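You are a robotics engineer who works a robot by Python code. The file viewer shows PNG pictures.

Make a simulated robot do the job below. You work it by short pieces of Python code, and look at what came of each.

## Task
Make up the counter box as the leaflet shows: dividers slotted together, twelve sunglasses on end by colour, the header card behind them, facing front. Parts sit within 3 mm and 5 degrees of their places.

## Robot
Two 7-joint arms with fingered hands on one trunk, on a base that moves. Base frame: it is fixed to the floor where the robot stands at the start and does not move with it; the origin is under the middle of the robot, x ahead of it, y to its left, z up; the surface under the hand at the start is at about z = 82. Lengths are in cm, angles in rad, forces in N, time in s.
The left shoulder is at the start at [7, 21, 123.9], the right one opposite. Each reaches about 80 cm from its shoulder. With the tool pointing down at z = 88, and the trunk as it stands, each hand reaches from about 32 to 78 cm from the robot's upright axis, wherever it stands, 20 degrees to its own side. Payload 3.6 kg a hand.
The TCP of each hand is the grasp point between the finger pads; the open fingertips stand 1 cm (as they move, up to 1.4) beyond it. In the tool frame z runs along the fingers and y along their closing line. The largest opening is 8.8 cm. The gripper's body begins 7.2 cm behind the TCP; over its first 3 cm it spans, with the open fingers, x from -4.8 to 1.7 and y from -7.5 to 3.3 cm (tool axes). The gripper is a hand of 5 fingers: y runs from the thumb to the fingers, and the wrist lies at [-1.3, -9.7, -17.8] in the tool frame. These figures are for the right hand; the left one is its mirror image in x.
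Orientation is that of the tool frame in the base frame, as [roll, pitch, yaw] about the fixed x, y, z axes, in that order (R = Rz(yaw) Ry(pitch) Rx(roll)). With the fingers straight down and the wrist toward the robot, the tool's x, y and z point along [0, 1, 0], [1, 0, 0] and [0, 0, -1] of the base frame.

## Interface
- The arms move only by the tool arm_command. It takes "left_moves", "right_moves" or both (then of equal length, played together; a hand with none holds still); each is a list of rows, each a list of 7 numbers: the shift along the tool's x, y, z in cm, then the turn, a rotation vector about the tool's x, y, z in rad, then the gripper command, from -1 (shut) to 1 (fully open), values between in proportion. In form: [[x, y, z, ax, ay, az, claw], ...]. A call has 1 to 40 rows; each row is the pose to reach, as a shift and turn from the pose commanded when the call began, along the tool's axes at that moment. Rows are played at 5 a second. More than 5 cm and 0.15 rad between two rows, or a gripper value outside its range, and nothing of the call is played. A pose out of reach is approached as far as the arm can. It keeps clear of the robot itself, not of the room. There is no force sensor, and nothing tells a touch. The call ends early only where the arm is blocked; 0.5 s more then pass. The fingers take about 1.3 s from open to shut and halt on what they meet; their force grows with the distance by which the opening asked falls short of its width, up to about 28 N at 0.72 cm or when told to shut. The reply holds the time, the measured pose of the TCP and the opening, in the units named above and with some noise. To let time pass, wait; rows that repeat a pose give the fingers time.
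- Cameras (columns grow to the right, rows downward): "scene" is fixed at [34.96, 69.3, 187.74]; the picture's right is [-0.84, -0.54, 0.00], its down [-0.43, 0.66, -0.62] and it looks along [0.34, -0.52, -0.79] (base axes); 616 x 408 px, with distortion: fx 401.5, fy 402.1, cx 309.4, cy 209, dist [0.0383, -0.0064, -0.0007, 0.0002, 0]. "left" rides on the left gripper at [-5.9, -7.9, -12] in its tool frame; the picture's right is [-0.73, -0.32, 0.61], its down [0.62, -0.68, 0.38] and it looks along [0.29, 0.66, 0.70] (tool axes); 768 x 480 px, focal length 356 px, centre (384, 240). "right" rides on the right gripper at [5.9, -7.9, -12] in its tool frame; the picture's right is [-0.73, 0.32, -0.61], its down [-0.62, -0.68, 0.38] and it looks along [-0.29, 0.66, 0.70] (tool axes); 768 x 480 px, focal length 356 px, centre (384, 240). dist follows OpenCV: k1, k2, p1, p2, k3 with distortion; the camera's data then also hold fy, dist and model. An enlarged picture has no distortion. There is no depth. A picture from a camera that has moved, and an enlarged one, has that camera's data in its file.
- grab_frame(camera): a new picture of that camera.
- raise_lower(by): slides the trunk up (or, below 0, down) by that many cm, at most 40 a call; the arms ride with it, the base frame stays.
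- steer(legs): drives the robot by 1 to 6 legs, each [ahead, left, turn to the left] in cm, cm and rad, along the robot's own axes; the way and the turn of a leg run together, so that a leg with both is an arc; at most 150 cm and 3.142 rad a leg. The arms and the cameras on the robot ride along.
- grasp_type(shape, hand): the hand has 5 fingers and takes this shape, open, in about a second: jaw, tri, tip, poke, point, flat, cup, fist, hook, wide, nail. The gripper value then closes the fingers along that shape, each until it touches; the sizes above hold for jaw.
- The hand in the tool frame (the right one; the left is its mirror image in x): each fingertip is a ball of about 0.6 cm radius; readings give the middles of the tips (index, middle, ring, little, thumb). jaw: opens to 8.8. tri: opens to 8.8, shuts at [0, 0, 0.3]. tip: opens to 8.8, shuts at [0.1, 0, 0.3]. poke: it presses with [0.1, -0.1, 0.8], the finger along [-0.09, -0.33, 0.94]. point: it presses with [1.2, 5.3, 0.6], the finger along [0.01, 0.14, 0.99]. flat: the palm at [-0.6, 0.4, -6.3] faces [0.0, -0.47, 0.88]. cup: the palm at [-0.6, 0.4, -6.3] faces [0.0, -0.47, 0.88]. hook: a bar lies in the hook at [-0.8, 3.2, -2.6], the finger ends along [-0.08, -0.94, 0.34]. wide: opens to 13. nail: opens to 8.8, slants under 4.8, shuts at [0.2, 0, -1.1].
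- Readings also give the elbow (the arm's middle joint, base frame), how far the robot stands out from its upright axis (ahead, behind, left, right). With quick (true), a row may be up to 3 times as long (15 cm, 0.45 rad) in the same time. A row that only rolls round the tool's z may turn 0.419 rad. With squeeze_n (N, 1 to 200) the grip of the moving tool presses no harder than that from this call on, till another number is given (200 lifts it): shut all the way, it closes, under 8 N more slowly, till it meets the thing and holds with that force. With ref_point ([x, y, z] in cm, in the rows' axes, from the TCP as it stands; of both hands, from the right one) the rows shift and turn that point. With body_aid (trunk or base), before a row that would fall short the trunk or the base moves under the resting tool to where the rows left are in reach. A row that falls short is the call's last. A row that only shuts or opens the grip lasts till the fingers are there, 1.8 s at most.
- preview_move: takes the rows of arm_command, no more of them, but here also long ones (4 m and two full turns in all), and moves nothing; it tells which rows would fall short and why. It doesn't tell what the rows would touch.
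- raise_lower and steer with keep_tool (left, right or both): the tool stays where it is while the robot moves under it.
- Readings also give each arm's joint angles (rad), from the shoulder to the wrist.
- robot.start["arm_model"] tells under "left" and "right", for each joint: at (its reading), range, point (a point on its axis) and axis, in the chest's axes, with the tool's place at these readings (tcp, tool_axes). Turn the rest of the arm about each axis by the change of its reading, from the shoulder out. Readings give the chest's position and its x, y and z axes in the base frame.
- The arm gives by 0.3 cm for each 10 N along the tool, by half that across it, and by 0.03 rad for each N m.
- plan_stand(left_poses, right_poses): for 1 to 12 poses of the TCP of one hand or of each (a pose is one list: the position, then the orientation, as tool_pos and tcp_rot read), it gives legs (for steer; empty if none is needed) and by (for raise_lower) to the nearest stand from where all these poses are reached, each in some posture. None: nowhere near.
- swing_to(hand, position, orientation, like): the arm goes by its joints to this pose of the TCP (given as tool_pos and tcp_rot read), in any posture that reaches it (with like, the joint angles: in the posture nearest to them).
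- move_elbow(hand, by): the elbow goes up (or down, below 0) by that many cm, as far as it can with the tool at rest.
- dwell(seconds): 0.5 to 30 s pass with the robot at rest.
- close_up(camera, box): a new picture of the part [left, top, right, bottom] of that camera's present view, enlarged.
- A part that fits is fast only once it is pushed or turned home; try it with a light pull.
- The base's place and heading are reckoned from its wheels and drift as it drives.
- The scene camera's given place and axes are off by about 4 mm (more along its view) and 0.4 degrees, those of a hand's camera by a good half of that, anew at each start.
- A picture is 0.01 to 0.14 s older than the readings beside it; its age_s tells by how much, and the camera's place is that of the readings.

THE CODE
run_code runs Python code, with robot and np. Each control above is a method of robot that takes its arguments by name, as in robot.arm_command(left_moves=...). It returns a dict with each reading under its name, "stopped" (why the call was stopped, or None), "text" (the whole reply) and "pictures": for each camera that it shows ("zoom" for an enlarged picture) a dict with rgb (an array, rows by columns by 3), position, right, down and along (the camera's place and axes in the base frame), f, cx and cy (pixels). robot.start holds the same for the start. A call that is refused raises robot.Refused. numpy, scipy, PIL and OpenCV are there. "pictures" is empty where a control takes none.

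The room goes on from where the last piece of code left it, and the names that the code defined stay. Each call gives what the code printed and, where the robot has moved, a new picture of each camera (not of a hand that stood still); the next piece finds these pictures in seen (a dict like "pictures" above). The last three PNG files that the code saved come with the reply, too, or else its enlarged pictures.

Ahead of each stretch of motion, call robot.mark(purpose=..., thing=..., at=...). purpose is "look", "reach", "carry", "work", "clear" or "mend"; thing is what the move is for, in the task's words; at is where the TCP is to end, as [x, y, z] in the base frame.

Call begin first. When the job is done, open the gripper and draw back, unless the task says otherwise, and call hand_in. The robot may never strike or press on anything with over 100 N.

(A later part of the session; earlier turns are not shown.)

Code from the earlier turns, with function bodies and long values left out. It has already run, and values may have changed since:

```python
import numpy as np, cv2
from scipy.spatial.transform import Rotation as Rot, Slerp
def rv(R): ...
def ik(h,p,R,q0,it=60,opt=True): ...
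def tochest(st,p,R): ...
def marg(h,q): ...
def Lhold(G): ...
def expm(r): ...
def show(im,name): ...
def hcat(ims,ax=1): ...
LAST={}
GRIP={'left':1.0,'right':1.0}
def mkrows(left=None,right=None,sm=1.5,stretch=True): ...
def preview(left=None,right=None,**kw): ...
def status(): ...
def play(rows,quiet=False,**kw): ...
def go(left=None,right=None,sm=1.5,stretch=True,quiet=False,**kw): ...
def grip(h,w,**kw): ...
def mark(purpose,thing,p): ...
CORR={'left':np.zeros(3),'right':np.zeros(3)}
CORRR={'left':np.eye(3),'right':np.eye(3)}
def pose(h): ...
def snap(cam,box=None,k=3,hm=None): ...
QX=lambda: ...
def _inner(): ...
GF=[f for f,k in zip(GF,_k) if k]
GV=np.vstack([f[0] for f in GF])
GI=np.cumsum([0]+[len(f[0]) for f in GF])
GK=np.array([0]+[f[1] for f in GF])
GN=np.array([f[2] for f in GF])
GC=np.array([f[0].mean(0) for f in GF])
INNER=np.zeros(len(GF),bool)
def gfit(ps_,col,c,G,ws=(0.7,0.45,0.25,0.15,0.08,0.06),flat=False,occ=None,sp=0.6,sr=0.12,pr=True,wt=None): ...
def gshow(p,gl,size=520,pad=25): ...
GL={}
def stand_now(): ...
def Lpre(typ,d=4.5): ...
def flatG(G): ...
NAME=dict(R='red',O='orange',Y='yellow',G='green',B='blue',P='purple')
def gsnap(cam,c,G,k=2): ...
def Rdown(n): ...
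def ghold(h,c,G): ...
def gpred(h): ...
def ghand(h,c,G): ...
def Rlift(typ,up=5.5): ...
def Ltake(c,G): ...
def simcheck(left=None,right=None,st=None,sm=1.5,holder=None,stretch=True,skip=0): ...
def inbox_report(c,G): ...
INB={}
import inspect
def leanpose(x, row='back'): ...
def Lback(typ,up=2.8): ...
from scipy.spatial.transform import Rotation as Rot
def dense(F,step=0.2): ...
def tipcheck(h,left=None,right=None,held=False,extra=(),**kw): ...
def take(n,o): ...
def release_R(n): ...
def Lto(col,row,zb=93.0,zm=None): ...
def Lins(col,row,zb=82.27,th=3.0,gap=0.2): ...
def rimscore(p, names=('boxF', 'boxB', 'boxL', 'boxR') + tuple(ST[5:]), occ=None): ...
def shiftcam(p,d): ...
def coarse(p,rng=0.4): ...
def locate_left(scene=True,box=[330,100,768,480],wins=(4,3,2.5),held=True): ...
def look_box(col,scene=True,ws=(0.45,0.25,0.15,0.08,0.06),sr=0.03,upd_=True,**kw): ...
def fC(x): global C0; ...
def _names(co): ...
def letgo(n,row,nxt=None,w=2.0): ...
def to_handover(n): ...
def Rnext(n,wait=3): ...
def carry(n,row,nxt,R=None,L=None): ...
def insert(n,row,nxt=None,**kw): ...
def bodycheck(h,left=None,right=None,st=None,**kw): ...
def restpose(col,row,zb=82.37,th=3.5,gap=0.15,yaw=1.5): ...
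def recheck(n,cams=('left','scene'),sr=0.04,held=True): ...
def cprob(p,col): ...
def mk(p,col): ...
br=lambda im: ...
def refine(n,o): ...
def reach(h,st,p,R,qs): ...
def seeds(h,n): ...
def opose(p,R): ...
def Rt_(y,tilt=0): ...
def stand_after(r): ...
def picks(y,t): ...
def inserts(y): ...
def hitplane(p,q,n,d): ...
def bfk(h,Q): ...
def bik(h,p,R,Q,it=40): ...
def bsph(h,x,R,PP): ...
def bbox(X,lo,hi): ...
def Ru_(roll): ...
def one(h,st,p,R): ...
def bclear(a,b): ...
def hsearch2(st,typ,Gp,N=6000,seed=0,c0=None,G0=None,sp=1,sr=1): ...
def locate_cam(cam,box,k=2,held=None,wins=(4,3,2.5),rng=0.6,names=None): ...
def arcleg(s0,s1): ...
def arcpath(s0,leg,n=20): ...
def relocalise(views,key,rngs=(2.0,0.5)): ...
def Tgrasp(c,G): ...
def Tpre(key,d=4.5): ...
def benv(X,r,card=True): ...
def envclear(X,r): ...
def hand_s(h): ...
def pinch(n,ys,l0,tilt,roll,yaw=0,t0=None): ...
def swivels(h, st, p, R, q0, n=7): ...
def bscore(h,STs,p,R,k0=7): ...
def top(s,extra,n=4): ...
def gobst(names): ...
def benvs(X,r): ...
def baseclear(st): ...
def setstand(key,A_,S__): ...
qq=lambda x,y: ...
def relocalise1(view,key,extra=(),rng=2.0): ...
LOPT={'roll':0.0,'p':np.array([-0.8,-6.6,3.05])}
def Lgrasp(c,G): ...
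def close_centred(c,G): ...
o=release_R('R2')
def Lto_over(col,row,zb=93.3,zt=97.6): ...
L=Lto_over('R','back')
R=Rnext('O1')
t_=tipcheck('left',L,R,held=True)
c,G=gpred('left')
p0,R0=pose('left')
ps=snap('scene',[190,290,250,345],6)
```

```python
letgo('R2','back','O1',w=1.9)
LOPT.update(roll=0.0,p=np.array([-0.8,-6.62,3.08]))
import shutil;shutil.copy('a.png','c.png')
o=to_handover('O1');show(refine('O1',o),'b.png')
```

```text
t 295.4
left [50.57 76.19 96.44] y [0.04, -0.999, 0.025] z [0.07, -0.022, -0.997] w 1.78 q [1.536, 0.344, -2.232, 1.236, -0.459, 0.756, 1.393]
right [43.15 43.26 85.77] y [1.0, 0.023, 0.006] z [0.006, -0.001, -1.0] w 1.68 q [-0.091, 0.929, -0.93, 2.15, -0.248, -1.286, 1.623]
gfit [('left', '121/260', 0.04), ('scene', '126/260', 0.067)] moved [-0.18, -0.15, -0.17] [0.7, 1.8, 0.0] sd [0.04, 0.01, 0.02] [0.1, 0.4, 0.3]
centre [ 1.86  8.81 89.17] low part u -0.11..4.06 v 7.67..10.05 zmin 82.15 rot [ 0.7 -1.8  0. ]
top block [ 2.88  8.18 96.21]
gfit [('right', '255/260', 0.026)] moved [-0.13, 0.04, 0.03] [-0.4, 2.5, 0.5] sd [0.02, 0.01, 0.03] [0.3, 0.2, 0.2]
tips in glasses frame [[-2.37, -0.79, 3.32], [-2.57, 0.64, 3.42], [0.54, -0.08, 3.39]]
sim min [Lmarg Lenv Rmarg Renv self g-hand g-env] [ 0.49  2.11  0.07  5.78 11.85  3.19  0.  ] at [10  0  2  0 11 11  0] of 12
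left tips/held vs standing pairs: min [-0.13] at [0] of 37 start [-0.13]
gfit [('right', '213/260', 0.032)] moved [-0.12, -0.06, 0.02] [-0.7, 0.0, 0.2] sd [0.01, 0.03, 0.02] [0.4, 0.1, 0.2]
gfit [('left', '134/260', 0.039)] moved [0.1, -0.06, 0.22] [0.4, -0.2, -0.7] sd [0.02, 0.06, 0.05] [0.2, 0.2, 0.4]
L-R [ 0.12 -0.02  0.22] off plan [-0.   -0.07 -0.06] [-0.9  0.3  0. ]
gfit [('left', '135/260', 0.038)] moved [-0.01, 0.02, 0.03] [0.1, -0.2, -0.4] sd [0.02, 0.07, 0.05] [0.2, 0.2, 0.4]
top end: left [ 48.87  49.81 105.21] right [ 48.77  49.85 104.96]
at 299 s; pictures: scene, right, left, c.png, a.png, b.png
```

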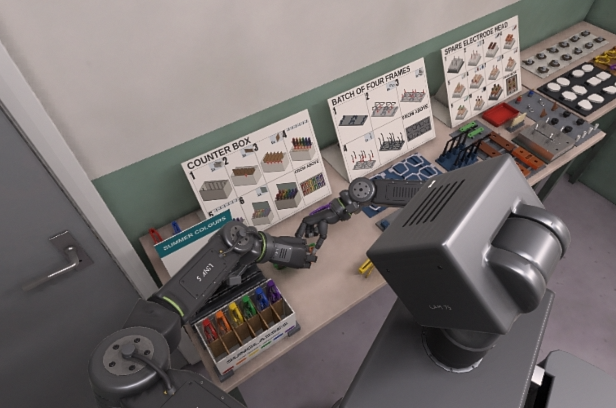

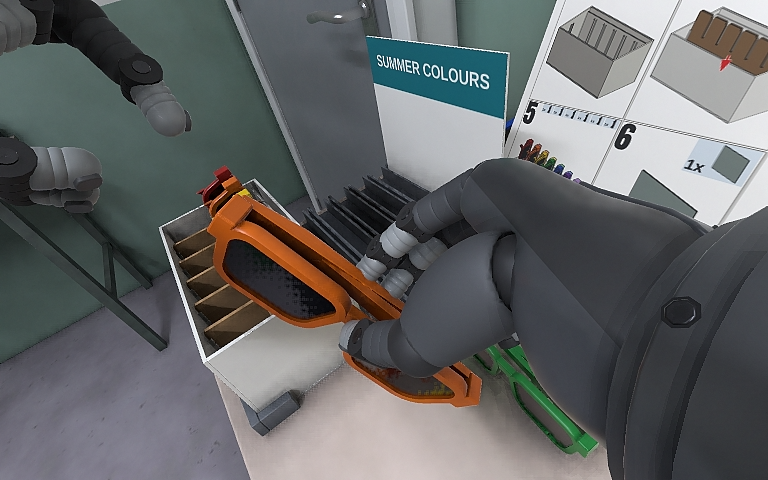

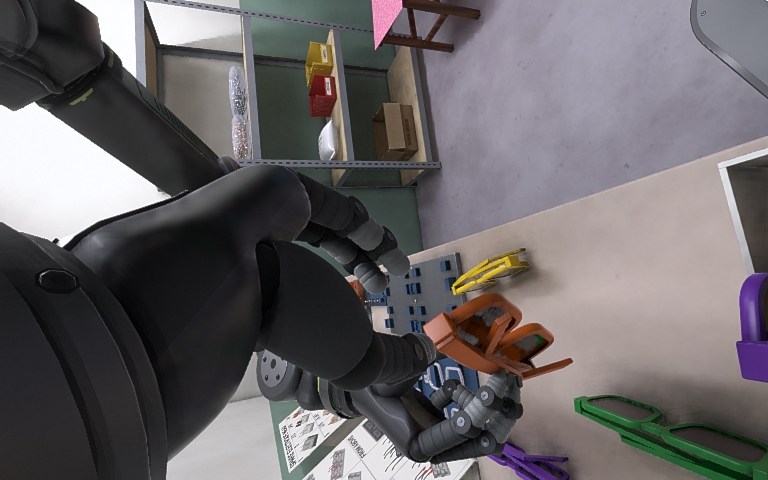

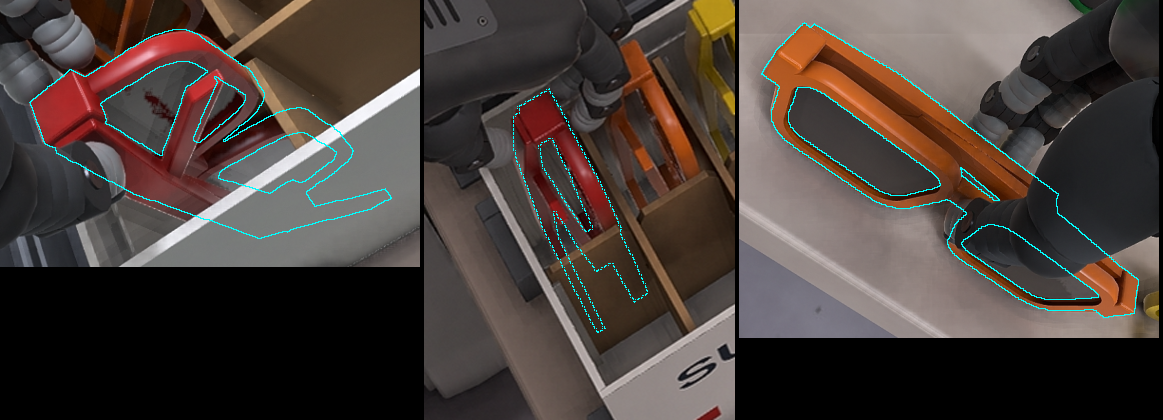

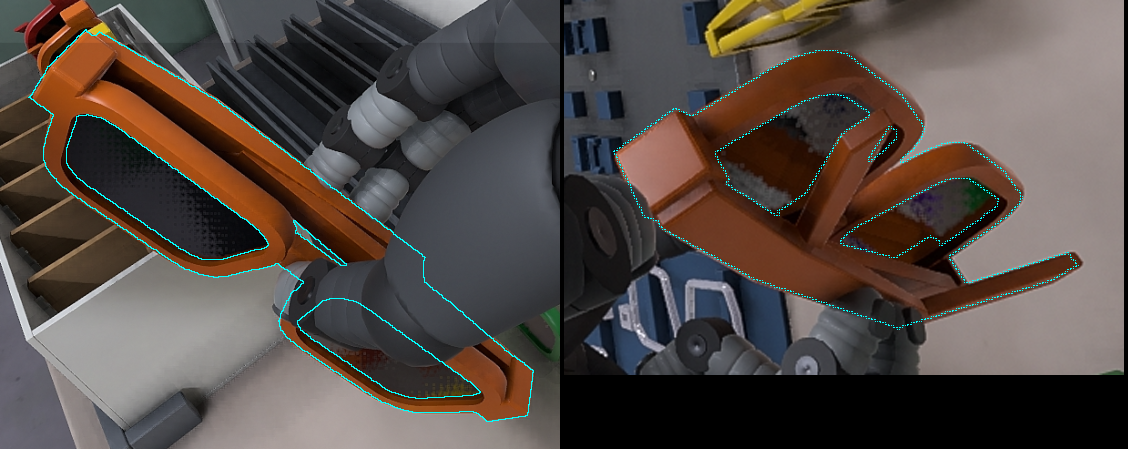

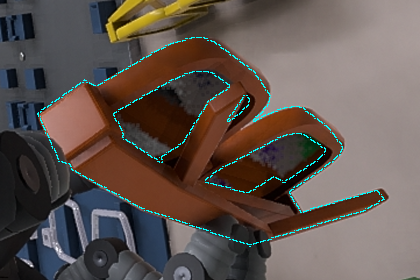

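```python
INB['R2']=leanpose([8.85,3.0,0,0])
def take(n,o):
    L=Ltake(*o['left']);mark('reach',NAME[n[0]]+' sunglasses (left hand takes the top end)',L[-1]['p']);go(L,quiet=True)
    pl=gsnap('left',*o['left'],2);pl['hm']='half';c,G,_=gfit([pl],n[0],*o['left'],sp=0.25,sr=0.02,ws=(0.45,0.25,0.15,0.1,0.08,0.06))
    p0,R0=pose('left');d=R0.T@(Lgrasp(c,G)[0]-p0);print('off',d.round(2))
    if np.abs(d).max()>0.33: play({'left':np.array([list(d)+[0,0,0,GRIP['left']]])},quiet=True)
    grip('left',0,squeeze_n=8,quiet=True);ghold('left',c,G);print('w',LAST['left_width'])
def Lto(col,row,zb=93.4,zm=None):
    c0,G0=gpred('left');c1,G1=restpose(col,row,zb,th=2.0,gap=0.3 if row=='back' else 0.1);Gm=Slerp([0,1],Rot.from_matrix([G0,G1]))(0.8).as_matrix()
    cm=np.array([c1[0]-(2.0 if row=='front' else 0),min(c1[1]-4,54.5),c1[2]+1.6]);w=[dict(wait=1.2),dict(**ghand('left',cm,Gm))]
    if row=='front' and c1[1]>60: w+=[dict(**ghand('left',c1+[-1.2,-3,0.5],G1),v=3.6)]
    return w+[dict(**ghand('left',c1,G1),v=2.5)]
take('O1',o);o=release_R('O1')
L=Lto('O','front',93.6);R=Rnext('Y2');print(GL['Y2'],R[-1]);preview(L,R);s=simcheck(L,R,holder='left');t_=tipcheck('left',L,R,held=True);print(t_[::2,1].round(1).tolist(),s[:,2].round(2))
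```

```text
gfit [('left', '153/260', 0.033)] moved [0.12, 0.05, -0.06] [0.5, -0.9, 0.9] sd [0.01, 0.05, 0.04] [0.2, 0.3, 0.4]
off [-0.    0.05  0.13]
w 1.07
gfit [('left', '127/260', 0.034)] moved [-0.06, 0.12, -0.2] [1.4, 1.5, -1.2] sd [0.02, 0.06, 0.05] [0.3, 0.4, 0.7]
gfit [('right', '214/260', 0.029)] moved [-0.23, 0.03, -0.16] [-0.1, 0.0, -0.2] sd [0.01, 0.03, 0.03] [0.3, 0.1, 0.2]
tips [[0.32, -6.31, 2.27], [0.38, -6.56, 3.82], [-2.08, -6.62, 3.04]] w 1.0
(array([47.14, 25.95, 82.04]), array([[ 0.97, -0.23,  0.04],
       [ 0.23,  0.97, -0.02],
       [-0.04,  0.03,  1.  ]])) {'p': array([46.09, 25.7 , 89.56]), 'R': array([[-0.23,  0.97, -0.  ],
       [ 0.97,  0.23, -0.  ],
       [ 0.  ,  0.  , -1.  ]]), 'w': 3.4, 'v': 2.6}
15 rows; every row is in reach
left fingertips at the last pose, as now bent (base frame): [[67.9, 48.4, 106.9], [69.3, 47.8, 107.1], [70.7, 49.0, 113.0], [71.7, 48.8, 113.5], [69.4, 50.4, 107.0]]
right fingertips at the last pose, as now bent (base frame): [[54.8, 5.6, 89.2], [54.6, 4.1, 89.3], [51.4, 3.3, 94.2], [51.1, 2.3, 94.8], [49.8, 5.5, 89.2]]
sim min [Lmarg Lenv Rmarg Renv self g-hand g-env] [ 0.44 11.47  0.33  8.66  8.23  0.81  1.05] at [ 0  0  9 14  0  0 14] of 15
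left tips/held vs standing pairs: min [10.47  0.89] at [ 7 45] of 46 start [10.51  8.45]
[8.5, 8.5, 8.5, 8.5, 8.5, 8.4, 7.7, 6.6, 5.6, 4.8, 4.3, 4.2, 4.3, 3.3, 2.4, 2.3, 2.3, 2.2, 2.2, 2.0, 1.7, 1.2, 1.0] [0.65 0.59 0.58 0.6  0.56 0.48 0.43 0.38 0.35 0.33 0.34 0.36 0.38 0.38 0.38]
at 304 s; pictures: scene, right, left, a.png
```

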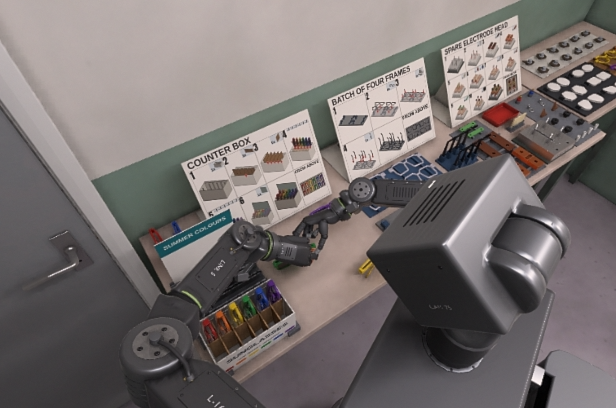

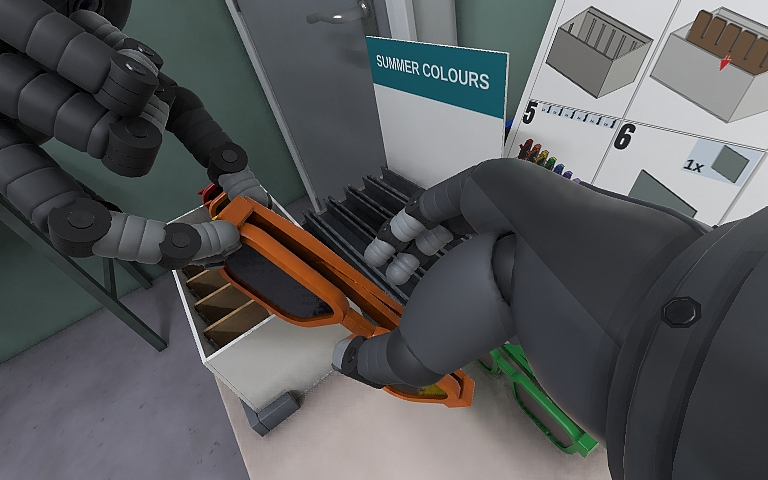

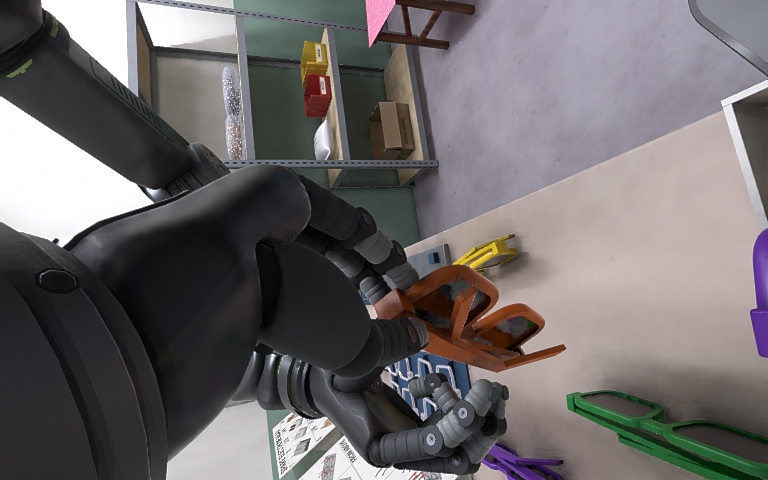

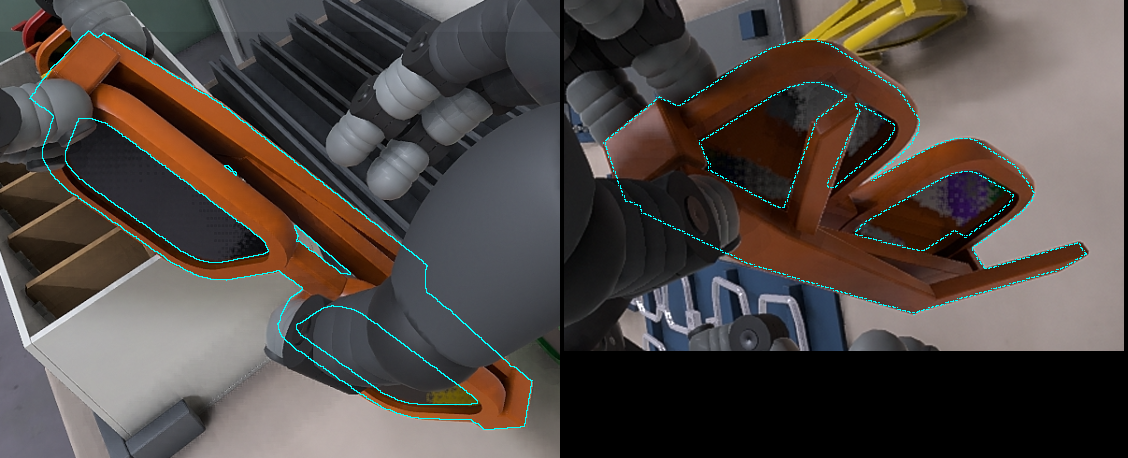

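```python
def look_table(n):
    c,G=GL[n];CORR['right'][:]=0;CORRR['right']=np.eye(3)
    p=gsnap('right',c,G,2);p['hm']='half'
    c1,G1,q=gfit([p],n[0],c,flatG(G),sp=0.3,sr=0.04,flat=True);print(n,c1,'f',G1[:,0].round(3).tolist());c1[2]=0.5*(c1[2]+82.15)
    GL[n]=(c1,G1);return p
carry('O1','front','Y2',L=L)
```

```text
sim min [Lmarg Lenv Rmarg Renv self g-hand g-env] [ 0.44 11.47  0.33  8.66  8.23  0.81  1.05] at [ 0  0  9 14  0  0 14] of 15
left tips/held vs standing pairs: min [10.47  0.89] at [ 7 45] of 46 start [10.51  8.45]
t 307.8
left [ 45.44  72.5  107.58] y [0.047, -0.999, 0.003] z [0.069, 0.0, -0.998] w 1.0 q [1.939, 0.419, -2.356, 1.737, -0.424, 0.595, 1.625]
right [46.09 25.71 89.67] y [0.973, 0.23, 0.006] z [0.006, -0.001, -1.0] w 3.4 q [-0.791, 0.387, 0.478, 2.131, 0.588, -0.833, 0.019]
gfit [('right', '166/260', 0.038)] moved [-0.45, -0.03, 0.72] [-0.0, 0.0, -0.3] sd [0.03, 0.01, 0.06] [0.0, 0.0, 0.1]
Y2 [46.69 25.91 82.75] f [0.975, 0.222, -0.0]
box edges [18, 12] rms 0.38 corr [ 0.13 -0.08  0.03] [47.967, 67.618, 0.013]
by the hand: centre [ -3.39   5.34 100.63] low part u -5.35..-1.16 v 4.14..6.49 zmin 93.63 rot [ 0.  -1.9  1.1]
gfit [('left', '116/260', 0.043), ('scene', '113/260', 0.058)] moved [0.03, -0.02, 0.06] [-0.0, -0.1, 0.3] sd [0.01, 0.01, 0.03] [0.1, 0.2, 0.3]
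centre [ -3.36   5.32 100.68] low part u -5.31..-1.12 v 4.11..6.48 zmin 93.68 rot [ 0.  -2.   1.4]
at 308 s; pictures: scene, right, left, a.png, b.png
```

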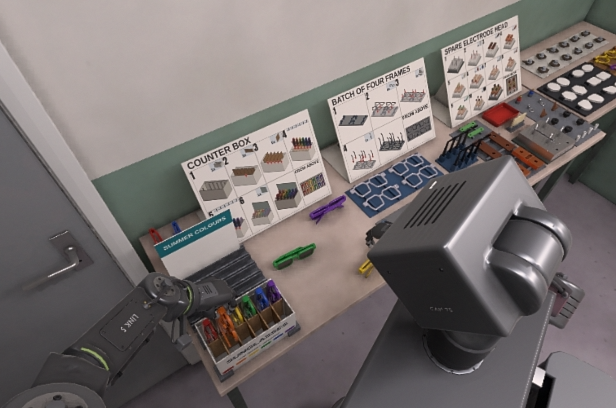

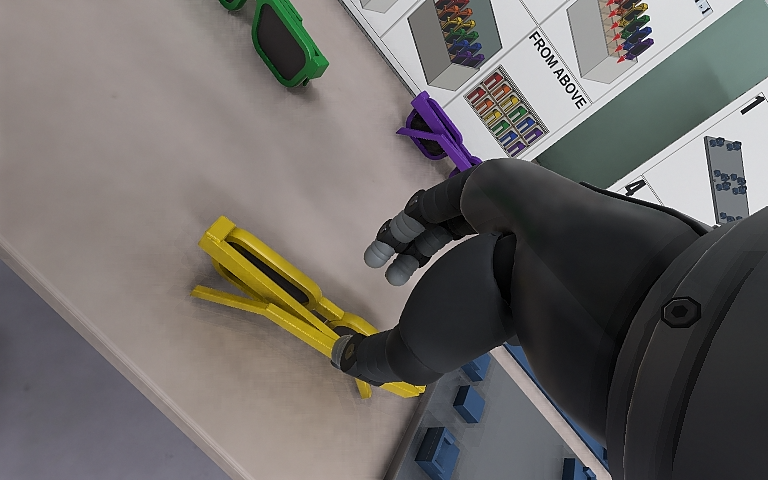

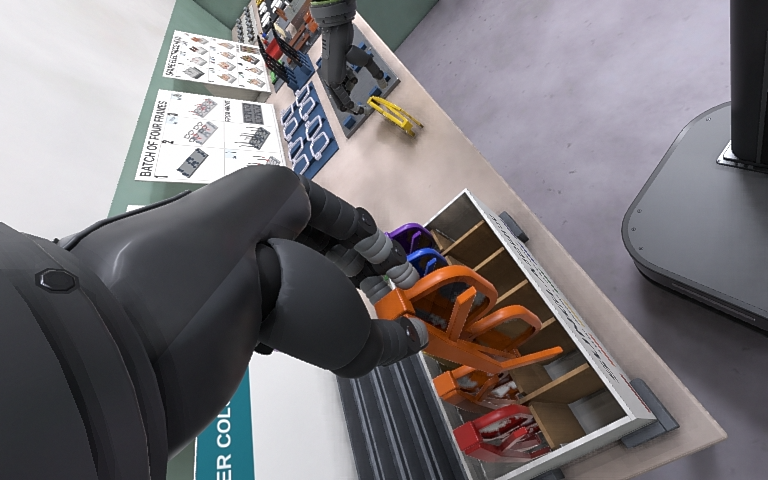

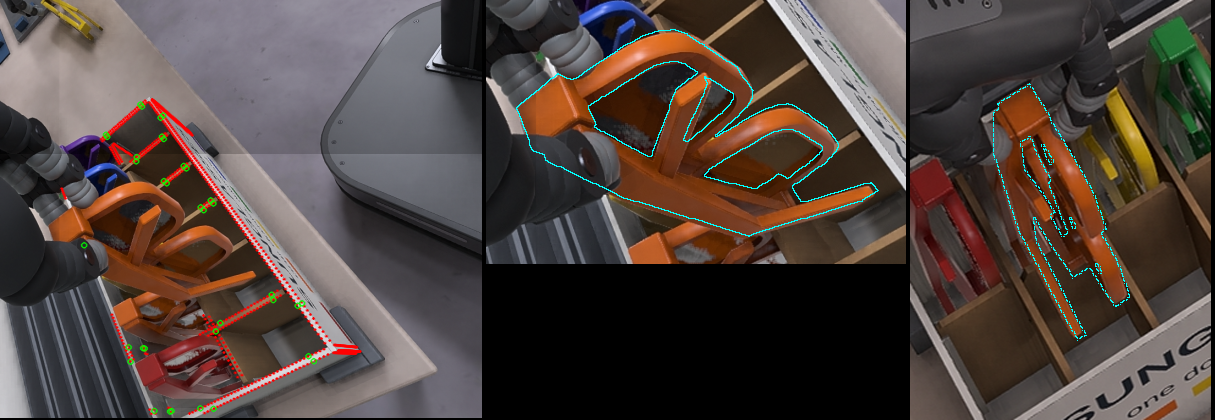

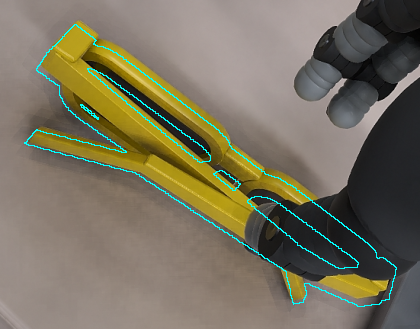

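```python
GKa=np.array(GK);print(type(INNER),np.shape(INNER) if not isinstance(INNER,(dict,)) else INNER.keys(),type(GC),type(GN))
for k_ in np.unique(GKa):
    X_=np.vstack([f_[0] for f_ in GF if f_[1]==k_]);print(k_,(GKa==k_).sum(),X_.min(0),X_.max(0))
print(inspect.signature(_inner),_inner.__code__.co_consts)
rim=[i for i,f_ in enumerate(GF) if f_[0][:,0].min()>=-0.601 and np.abs(f_[0][:,1]).max()<6.8 and not (np.abs(np.abs(f_[0][:,1])-0.75)<1e-6).all()];print(len(rim),rim[:3],rim[-3:],[i for i in range(len(GF)) if i not in rim][:60])
```

```text
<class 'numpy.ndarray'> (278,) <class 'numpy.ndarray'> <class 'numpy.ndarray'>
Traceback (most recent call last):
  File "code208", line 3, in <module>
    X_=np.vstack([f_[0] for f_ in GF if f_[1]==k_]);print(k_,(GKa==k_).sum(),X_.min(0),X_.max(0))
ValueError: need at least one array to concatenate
at 308 s; pictures: none, as the robot has not moved
```

```python
print(GK.shape,np.unique(GK,return_counts=True),INNER.shape,INNER[:20],GC.shape,GN.shape,set(f_[1] for f_ in GF))
for k_ in np.unique(GK):
    X_=np.vstack([GV[GI[i]:GI[i+1]] for i in np.nonzero(GK==k_)[0]]);print(k_,X_.min(0),X_.max(0))
rim=[i for i in range(len(GK)) if GV[GI[i]:GI[i+1],0].min()>=-0.601 and np.abs(GV[GI[i]:GI[i+1],1]).max()<6.8 and not (np.abs(np.abs(GV[GI[i]:GI[i+1],1])-0.75)<1e-6).all()];print(len(rim),[i for i in range(len(GF)) if i not in rim])
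```

```text
(279,) (array([0, 1, 2]), array([  1, 274,   4])) (278,) [False False False False False False False False False False False False False False False False False False False False] (278, 3) (278, 3) {1, 2}
0 [-0.6   0.56  2.76] [-0.6   1.    3.24]
Traceback (most recent call last):
  File "code209", line 3, in <module>
    X_=np.vstack([GV[GI[i]:GI[i+1]] for i in np.nonzero(GK==k_)[0]]);print(k_,X_.min(0),X_.max(0))
                           ~~^^^^^
IndexError: index 279 is out of bounds for axis 0 with size 279
at 308 s; pictures: none, as the robot has not moved
```

```python
GV_old=GV.copy();GC_old=GC.copy()
rim=[i for i in range(278) if GV[GI[i]:GI[i+1],0].min()>=-0.601 and np.abs(GV[GI[i]:GI[i+1],1]).max()<6.8 and not (np.abs(np.abs(GV[GI[i]:GI[i+1],1])-0.75)<1e-6).all()]
print(len(rim),[i for i in range(278) if i not in rim])
for i in rim:
    GV[GI[i]:GI[i+1],2]*=1.033;GC[i]=GV[GI[i]:GI[i+1]].mean(0)
GD=dense([(GV[GI[i]:GI[i+1]],) for i in range(278)]);print(GV.max(0))
c,G=GL['Y2'];c=np.array([47.1,25.9,82.15]);pr_=gsnap('right',c,G,2);pr_['hm']='half';pl=gsnap('left',c,G,5);pl['hm']='half'
for P_ in([pr_],[pl],[pr_,pl]):
    c1,G1,_=gfit(P_,'Y',c,G,sp=0.3,sr=0.04,flat=True,ws=(0.45,0.3,0.2,0.15,0.08,0.06));print(c1)
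show(hcat([gshow(pr_,[(c1,G1)],480),gshow(pl,[(c1,G1)],400),mk(pr_,'Y')]),'a.png')
```

```text
164 [82, 83, 84, 85, 86, 87, 170, 171, 172, 173, 174, 175, 176, 177, 178, 179, 180, 181, 182, 183, 184, 185, 186, 187, 188, 189, 190, 191, 192, 193, 194, 195, 196, 197, 198, 199, 200, 201, 202, 203, 204, 205, 206, 207, 208, 209, 210, 211, 212, 213, 214, 215, 216, 217, 218, 219, 220, 221, 222, 223, 224, 225, 226, 227, 228, 229, 230, 231, 232, 233, 234, 235, 236, 237, 238, 239, 240, 241, 242, 243, 244, 245, 246, 247, 248, 249, 250, 251, 252, 253, 254, 255, 256, 257, 258, 259, 260, 261, 262, 263, 264, 265, 266, 267, 268, 269, 270, 271, 272, 273, 274, 275, 276, 277]
[0.   7.02 4.2 ]
gfit [('right', '201/260', 0.033)] moved [-0.41, 0.02, 0.59] [0.0, 0.0, -0.1] sd [0.03, 0.01, 0.05] [0.0, 0.0, 0.1]
[46.69 25.92 82.74]
gfit [('left', '191/260', 0.037)] moved [0.02, -0.01, -0.0] [-0.0, 0.0, 0.1] sd [0.02, 0.12, 0.08] [0.0, 0.0, 0.1]
[47.12 25.89 82.15]
gfit [('right', '127/260', 0.04), ('left', '194/260', 0.036)] moved [0.02, -0.12, -0.09] [-0.0, 0.0, 0.1] sd [0.01, 0.02, 0.01] [0.0, 0.0, 0.1]
[47.12 25.78 82.06]
at 308 s; pictures: a.png
```

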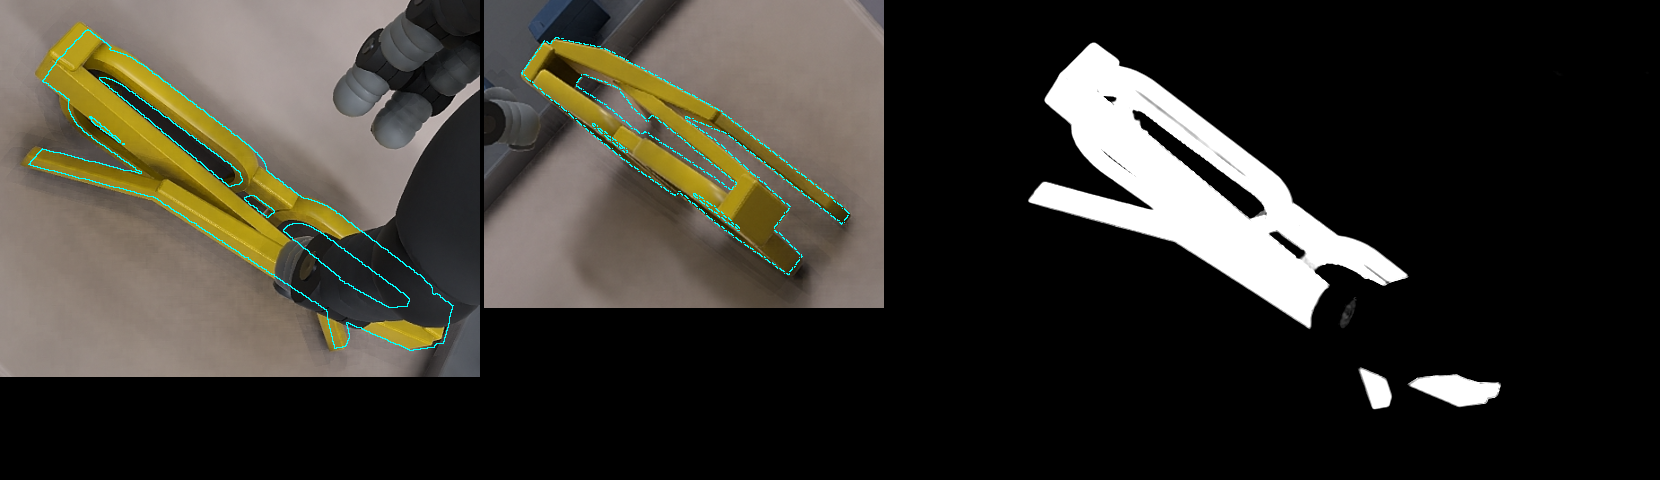

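```python
GL['Y2']=(np.array([47.0,25.85,82.2]),G1)
def Lins(col,row,zb=82.35,th=3.0,gap=0.25):
    P_=lambda z,t=th,g=gap:ghand('left',*restpose(col,row,z,th=t,gap=g));g0=0.3 if row=='back' else 0.25
    return [dict(**P_(92.6 if row=='back' else 93.1,2.2,g0),v=1.0,a=0.04),dict(**P_(90.3,2.4,g0),v=1.2),dict(**P_(zb+1.3,th,gap+0.05),v=2.2),dict(**P_(zb),v=0.7)]
for z_,t_,g_ in((93.1,2.2,0.25),(82.35,3.0,0.25)): inbox_report(*restpose('O','front',z_,th=t_,gap=g_))
bodycheck('left',Lins('O','front'),Rdown('Y2'))
P=insert('O1','front','Y2')
```

```text
centre [ -3.25   5.4  100.09] low part u -5.19..-0.85 v 4.18..6.56 zmin 93.10 rot [-0.  -2.2  1.5]
centre [-3.22  5.4  89.33] low part u -5.13..-0.74 v 4.18..6.56 zmin 82.35 rot [-0.  -3.   1.5]
left body vs standing pairs [13.2, 12.8, 12.0, 10.9, 9.7, 8.0, 6.1, 4.4, 3.4, 2.9, 2.7]
left tips/held vs standing pairs: min [1.37 0.51] at [30  6] of 31 start [10.97  0.86]
t 310.4
left [45.25 72.51 96.13] y [0.05, -0.999, 0.008] z [0.093, -0.003, -0.996] w 1.02 q [1.649, 0.374, -2.365, 1.583, -0.476, 0.463, 1.485]
right [46.01 25.57 85.64] y [0.976, 0.219, -0.003] z [-0.004, 0.006, -1.0] w 3.4 q [-0.752, 0.372, 0.417, 2.002, 0.576, -0.738, -0.019]
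box edges [14, 12] rms 0.54 corr [ 0.22 -0.09  0.09] [47.964, 67.617, 0.013]
by the hand: centre [-3.2   5.33 89.37] low part u -5.09..-0.69 v 4.11..6.50 zmin 82.40 rot [-0.  -3.3  1.8]
gfit [('left', '125/260', 0.039), ('scene', '64/260', 0.072)] moved [0.2, -0.16, -0.02] [-1.6, -2.8, 3.8] sd [0.01, 0.01, 0.02] [0.1, 0.2, 0.3]
centre [-3.01  5.14 89.33] low part u -4.74..-0.18 v 3.66..6.34 zmin 82.40 rot [-1.6 -6.1  5.6]
at 310 s; pictures: scene, right, left, a.png
```

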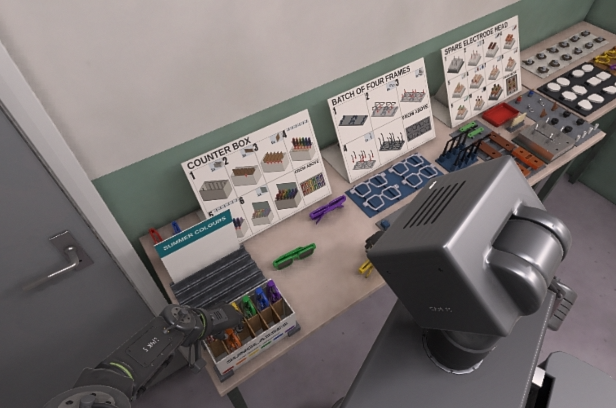

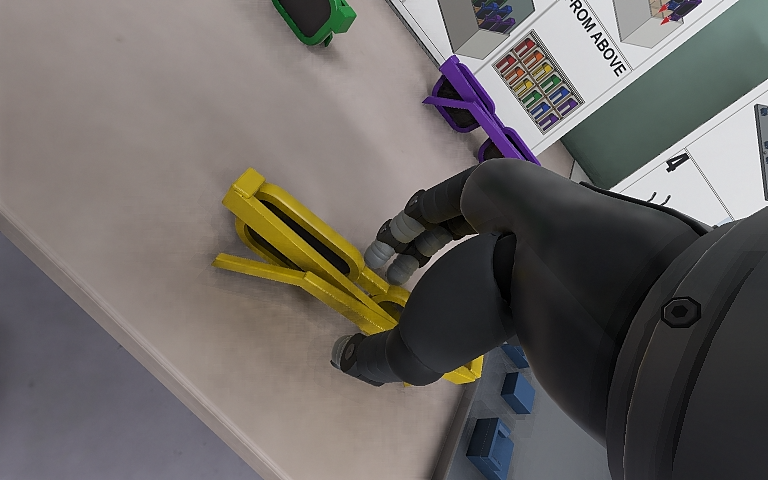

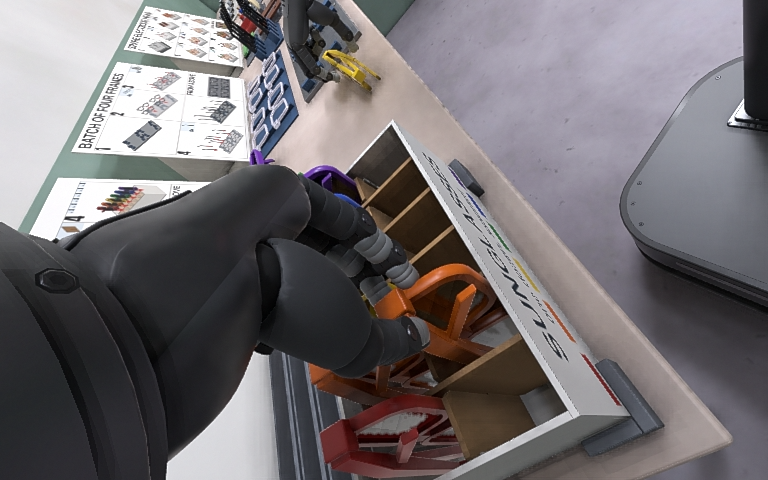

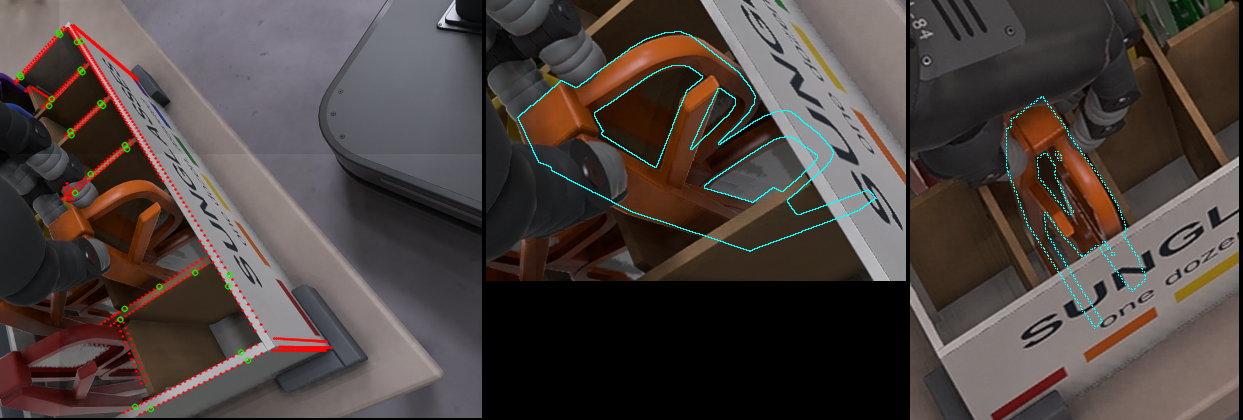

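```python
import inspect
print(status())
```

```text
left [45.34 72.5  96.19] y [0.052, -0.999, 0.005] z [0.091, -0.0, -0.996] w 1.02 q [1.649, 0.374, -2.365, 1.583, -0.476, 0.463, 1.485]
right [46.01 25.57 85.64] y [0.976, 0.219, -0.003] z [-0.004, 0.006, -1.0] w 3.4 q [-0.752, 0.372, 0.417, 2.002, 0.576, -0.738, -0.019]
None
at 310 s; pictures: none, as the robot has not moved
```

```python
letgo('O1','front','Y2');print(status())
```

```text
t 312.1
left [45.3  72.49 96.19] y [0.052, -0.999, 0.005] z [0.091, -0.0, -0.996] w 1.81 q [1.649, 0.374, -2.365, 1.583, -0.476, 0.463, 1.485]
right [46.   25.6  85.59] y [0.976, 0.219, -0.003] z [-0.004, 0.006, -1.0] w 1.66 q [-0.75, 0.372, 0.415, 2.0, 0.574, -0.738, -0.019]
gfit [('left', '104/260', 0.034), ('scene', '107/260', 0.048)] moved [0.28, -0.24, -0.02] [-1.2, -0.7, 3.6] sd [0.02, 0.01, 0.02] [0.1, 0.3, 0.3]
centre [-3.09  5.12 89.29] low part u -4.93..-0.47 v 3.75..6.29 zmin 82.33 rot [-1.1 -4.2  3.6]
top block [-2.35  4.77 96.39]
gfit [('right', '186/260', 0.029)] moved [-0.23, 0.15, 0.17] [2.5, 1.2, 3.5] sd [0.02, 0.02, 0.03] [0.3, 0.3, 0.2]
tips in glasses frame [[0.6, 0.51, 2.84], [0.54, -0.97, 2.98], [-2.37, -0.12, 3.07]]
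left [45.3  72.49 96.19] y [0.052, -0.999, 0.005] z [0.091, -0.0, -0.996] w 1.81 q [1.649, 0.374, -2.365, 1.583, -0.476, 0.463, 1.485]
right [46.   25.6  85.59] y [0.976, 0.219, -0.003] z [-0.004, 0.006, -1.0] w 1.66 q [-0.75, 0.372, 0.415, 2.0, 0.574, -0.738, -0.019]
None
at 312 s; pictures: scene, right, left, a.png
```

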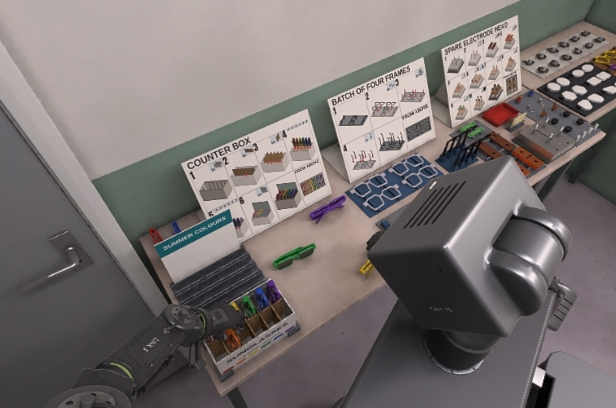

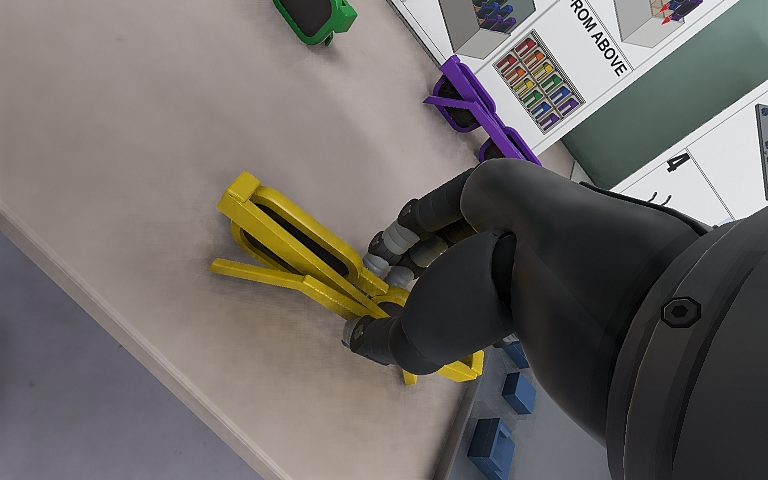

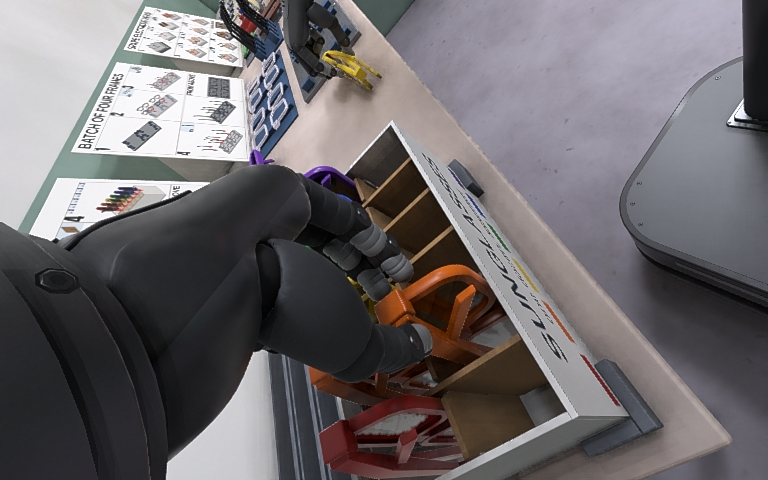

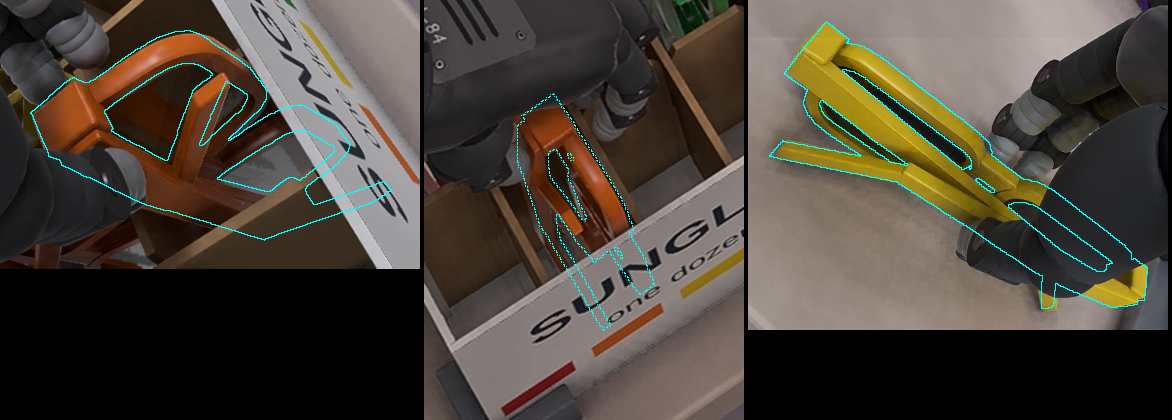

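```python
o=to_handover('Y2');print(status())
```

```text
sim min [Lmarg Lenv Rmarg Renv self g-hand g-env] [0.   2.01 0.09 5.58 8.71 2.97 0.  ] at [13  0 13  0 17 16  0] of 18
left tips/held vs standing pairs: min [0.17] at [2] of 55 start [0.22]
Traceback (most recent call last):
  File "code214", line 1, in <module>
    o=to_handover('Y2');print(status())
  File "code125", line 4, in to_handover
    assert t_.min()>min(0.1,t_[0,0]-0.06) and s[:,4].min()>3 and s[:,5].min()>1.5 and s[:,[0,2]].min()>0.03
           ^^^^^^^^^^^^^^^^^^^^^^^^^^^^^^^^^^^^^^^^^^^^^^^^^^^^^^^^^^^^^^^^^^^^^^^^^^^^^^^^^^^^^^^^^^^^^^^^
AssertionError
at 312 s; pictures: none, as the robot has not moved
```

```python
def jtrace(h,left=None,right=None,st=None,sm=1.5,pr=True,q0=None):
    st=st or stand_now();rows=mkrows(left,right,sm,True)[h];q=np.array(LAST[h+'_joint angles']) if q0 is None else q0;p0,R0=pose(h);out=[]
    for x in rows:
        pc,Rc=tochest(st,p0+R0@x[:3],R0@expm(x[3:6]));q,e,m,P=ik(h,pc,Rc,q,it=14);out.append(q.copy())
        if pr: print(q.round(2),np.round(e,3),round(float(marg(h,q)),2))
    return np.array(out)
L=Lback('A');R=Rlift('A')
print([ (j['range']) for j in robot.start['arm_model']['left']['joints']] if 'joints' in robot.start['arm_model']['left'] else robot.start['arm_model']['left'])
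_=jtrace('left',L,R)
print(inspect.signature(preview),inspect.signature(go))
preview(L,R)
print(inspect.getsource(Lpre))
```

```text
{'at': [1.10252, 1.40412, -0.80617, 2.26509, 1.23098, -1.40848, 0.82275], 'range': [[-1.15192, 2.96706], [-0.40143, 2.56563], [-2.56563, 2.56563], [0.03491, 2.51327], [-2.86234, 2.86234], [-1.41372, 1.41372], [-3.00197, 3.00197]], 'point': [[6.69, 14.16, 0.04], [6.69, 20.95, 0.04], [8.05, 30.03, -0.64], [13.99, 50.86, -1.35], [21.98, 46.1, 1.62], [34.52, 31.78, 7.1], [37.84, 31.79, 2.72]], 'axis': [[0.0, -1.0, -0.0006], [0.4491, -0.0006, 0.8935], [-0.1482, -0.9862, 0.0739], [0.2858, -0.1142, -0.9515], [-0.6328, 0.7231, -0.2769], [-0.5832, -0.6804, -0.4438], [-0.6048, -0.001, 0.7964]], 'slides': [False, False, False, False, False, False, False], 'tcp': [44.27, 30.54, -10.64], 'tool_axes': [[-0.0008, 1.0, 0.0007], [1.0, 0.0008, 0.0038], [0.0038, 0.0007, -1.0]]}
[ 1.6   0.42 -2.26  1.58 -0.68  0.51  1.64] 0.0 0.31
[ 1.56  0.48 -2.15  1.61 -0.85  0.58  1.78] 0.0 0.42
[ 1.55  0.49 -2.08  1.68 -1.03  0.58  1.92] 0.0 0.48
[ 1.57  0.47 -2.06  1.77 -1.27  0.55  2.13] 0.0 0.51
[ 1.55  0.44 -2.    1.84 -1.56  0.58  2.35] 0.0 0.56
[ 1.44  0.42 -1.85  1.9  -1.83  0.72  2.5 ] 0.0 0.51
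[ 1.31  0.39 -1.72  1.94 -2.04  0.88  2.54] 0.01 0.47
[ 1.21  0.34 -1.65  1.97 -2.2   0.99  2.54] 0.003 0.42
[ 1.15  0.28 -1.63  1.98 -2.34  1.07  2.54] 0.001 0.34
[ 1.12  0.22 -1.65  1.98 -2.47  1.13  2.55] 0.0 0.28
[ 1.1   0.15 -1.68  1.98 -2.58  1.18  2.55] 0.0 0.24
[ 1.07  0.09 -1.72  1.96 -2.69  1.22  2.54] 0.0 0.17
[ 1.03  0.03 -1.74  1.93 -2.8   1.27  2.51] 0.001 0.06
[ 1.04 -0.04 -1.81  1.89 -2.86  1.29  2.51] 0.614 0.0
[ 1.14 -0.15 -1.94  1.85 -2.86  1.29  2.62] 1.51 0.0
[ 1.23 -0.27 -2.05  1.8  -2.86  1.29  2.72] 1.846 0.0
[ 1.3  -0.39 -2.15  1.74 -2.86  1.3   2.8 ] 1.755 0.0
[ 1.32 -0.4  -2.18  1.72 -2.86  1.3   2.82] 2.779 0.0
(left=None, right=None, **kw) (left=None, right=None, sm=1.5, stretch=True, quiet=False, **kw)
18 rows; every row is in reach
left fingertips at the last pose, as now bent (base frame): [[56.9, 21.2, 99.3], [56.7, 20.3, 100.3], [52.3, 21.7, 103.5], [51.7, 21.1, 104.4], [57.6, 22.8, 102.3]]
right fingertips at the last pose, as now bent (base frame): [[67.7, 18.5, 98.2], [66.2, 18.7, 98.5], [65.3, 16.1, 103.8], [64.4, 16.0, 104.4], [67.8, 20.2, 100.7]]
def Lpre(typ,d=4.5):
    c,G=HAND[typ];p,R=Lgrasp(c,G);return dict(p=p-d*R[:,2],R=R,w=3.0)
at 312 s; pictures: scene
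```

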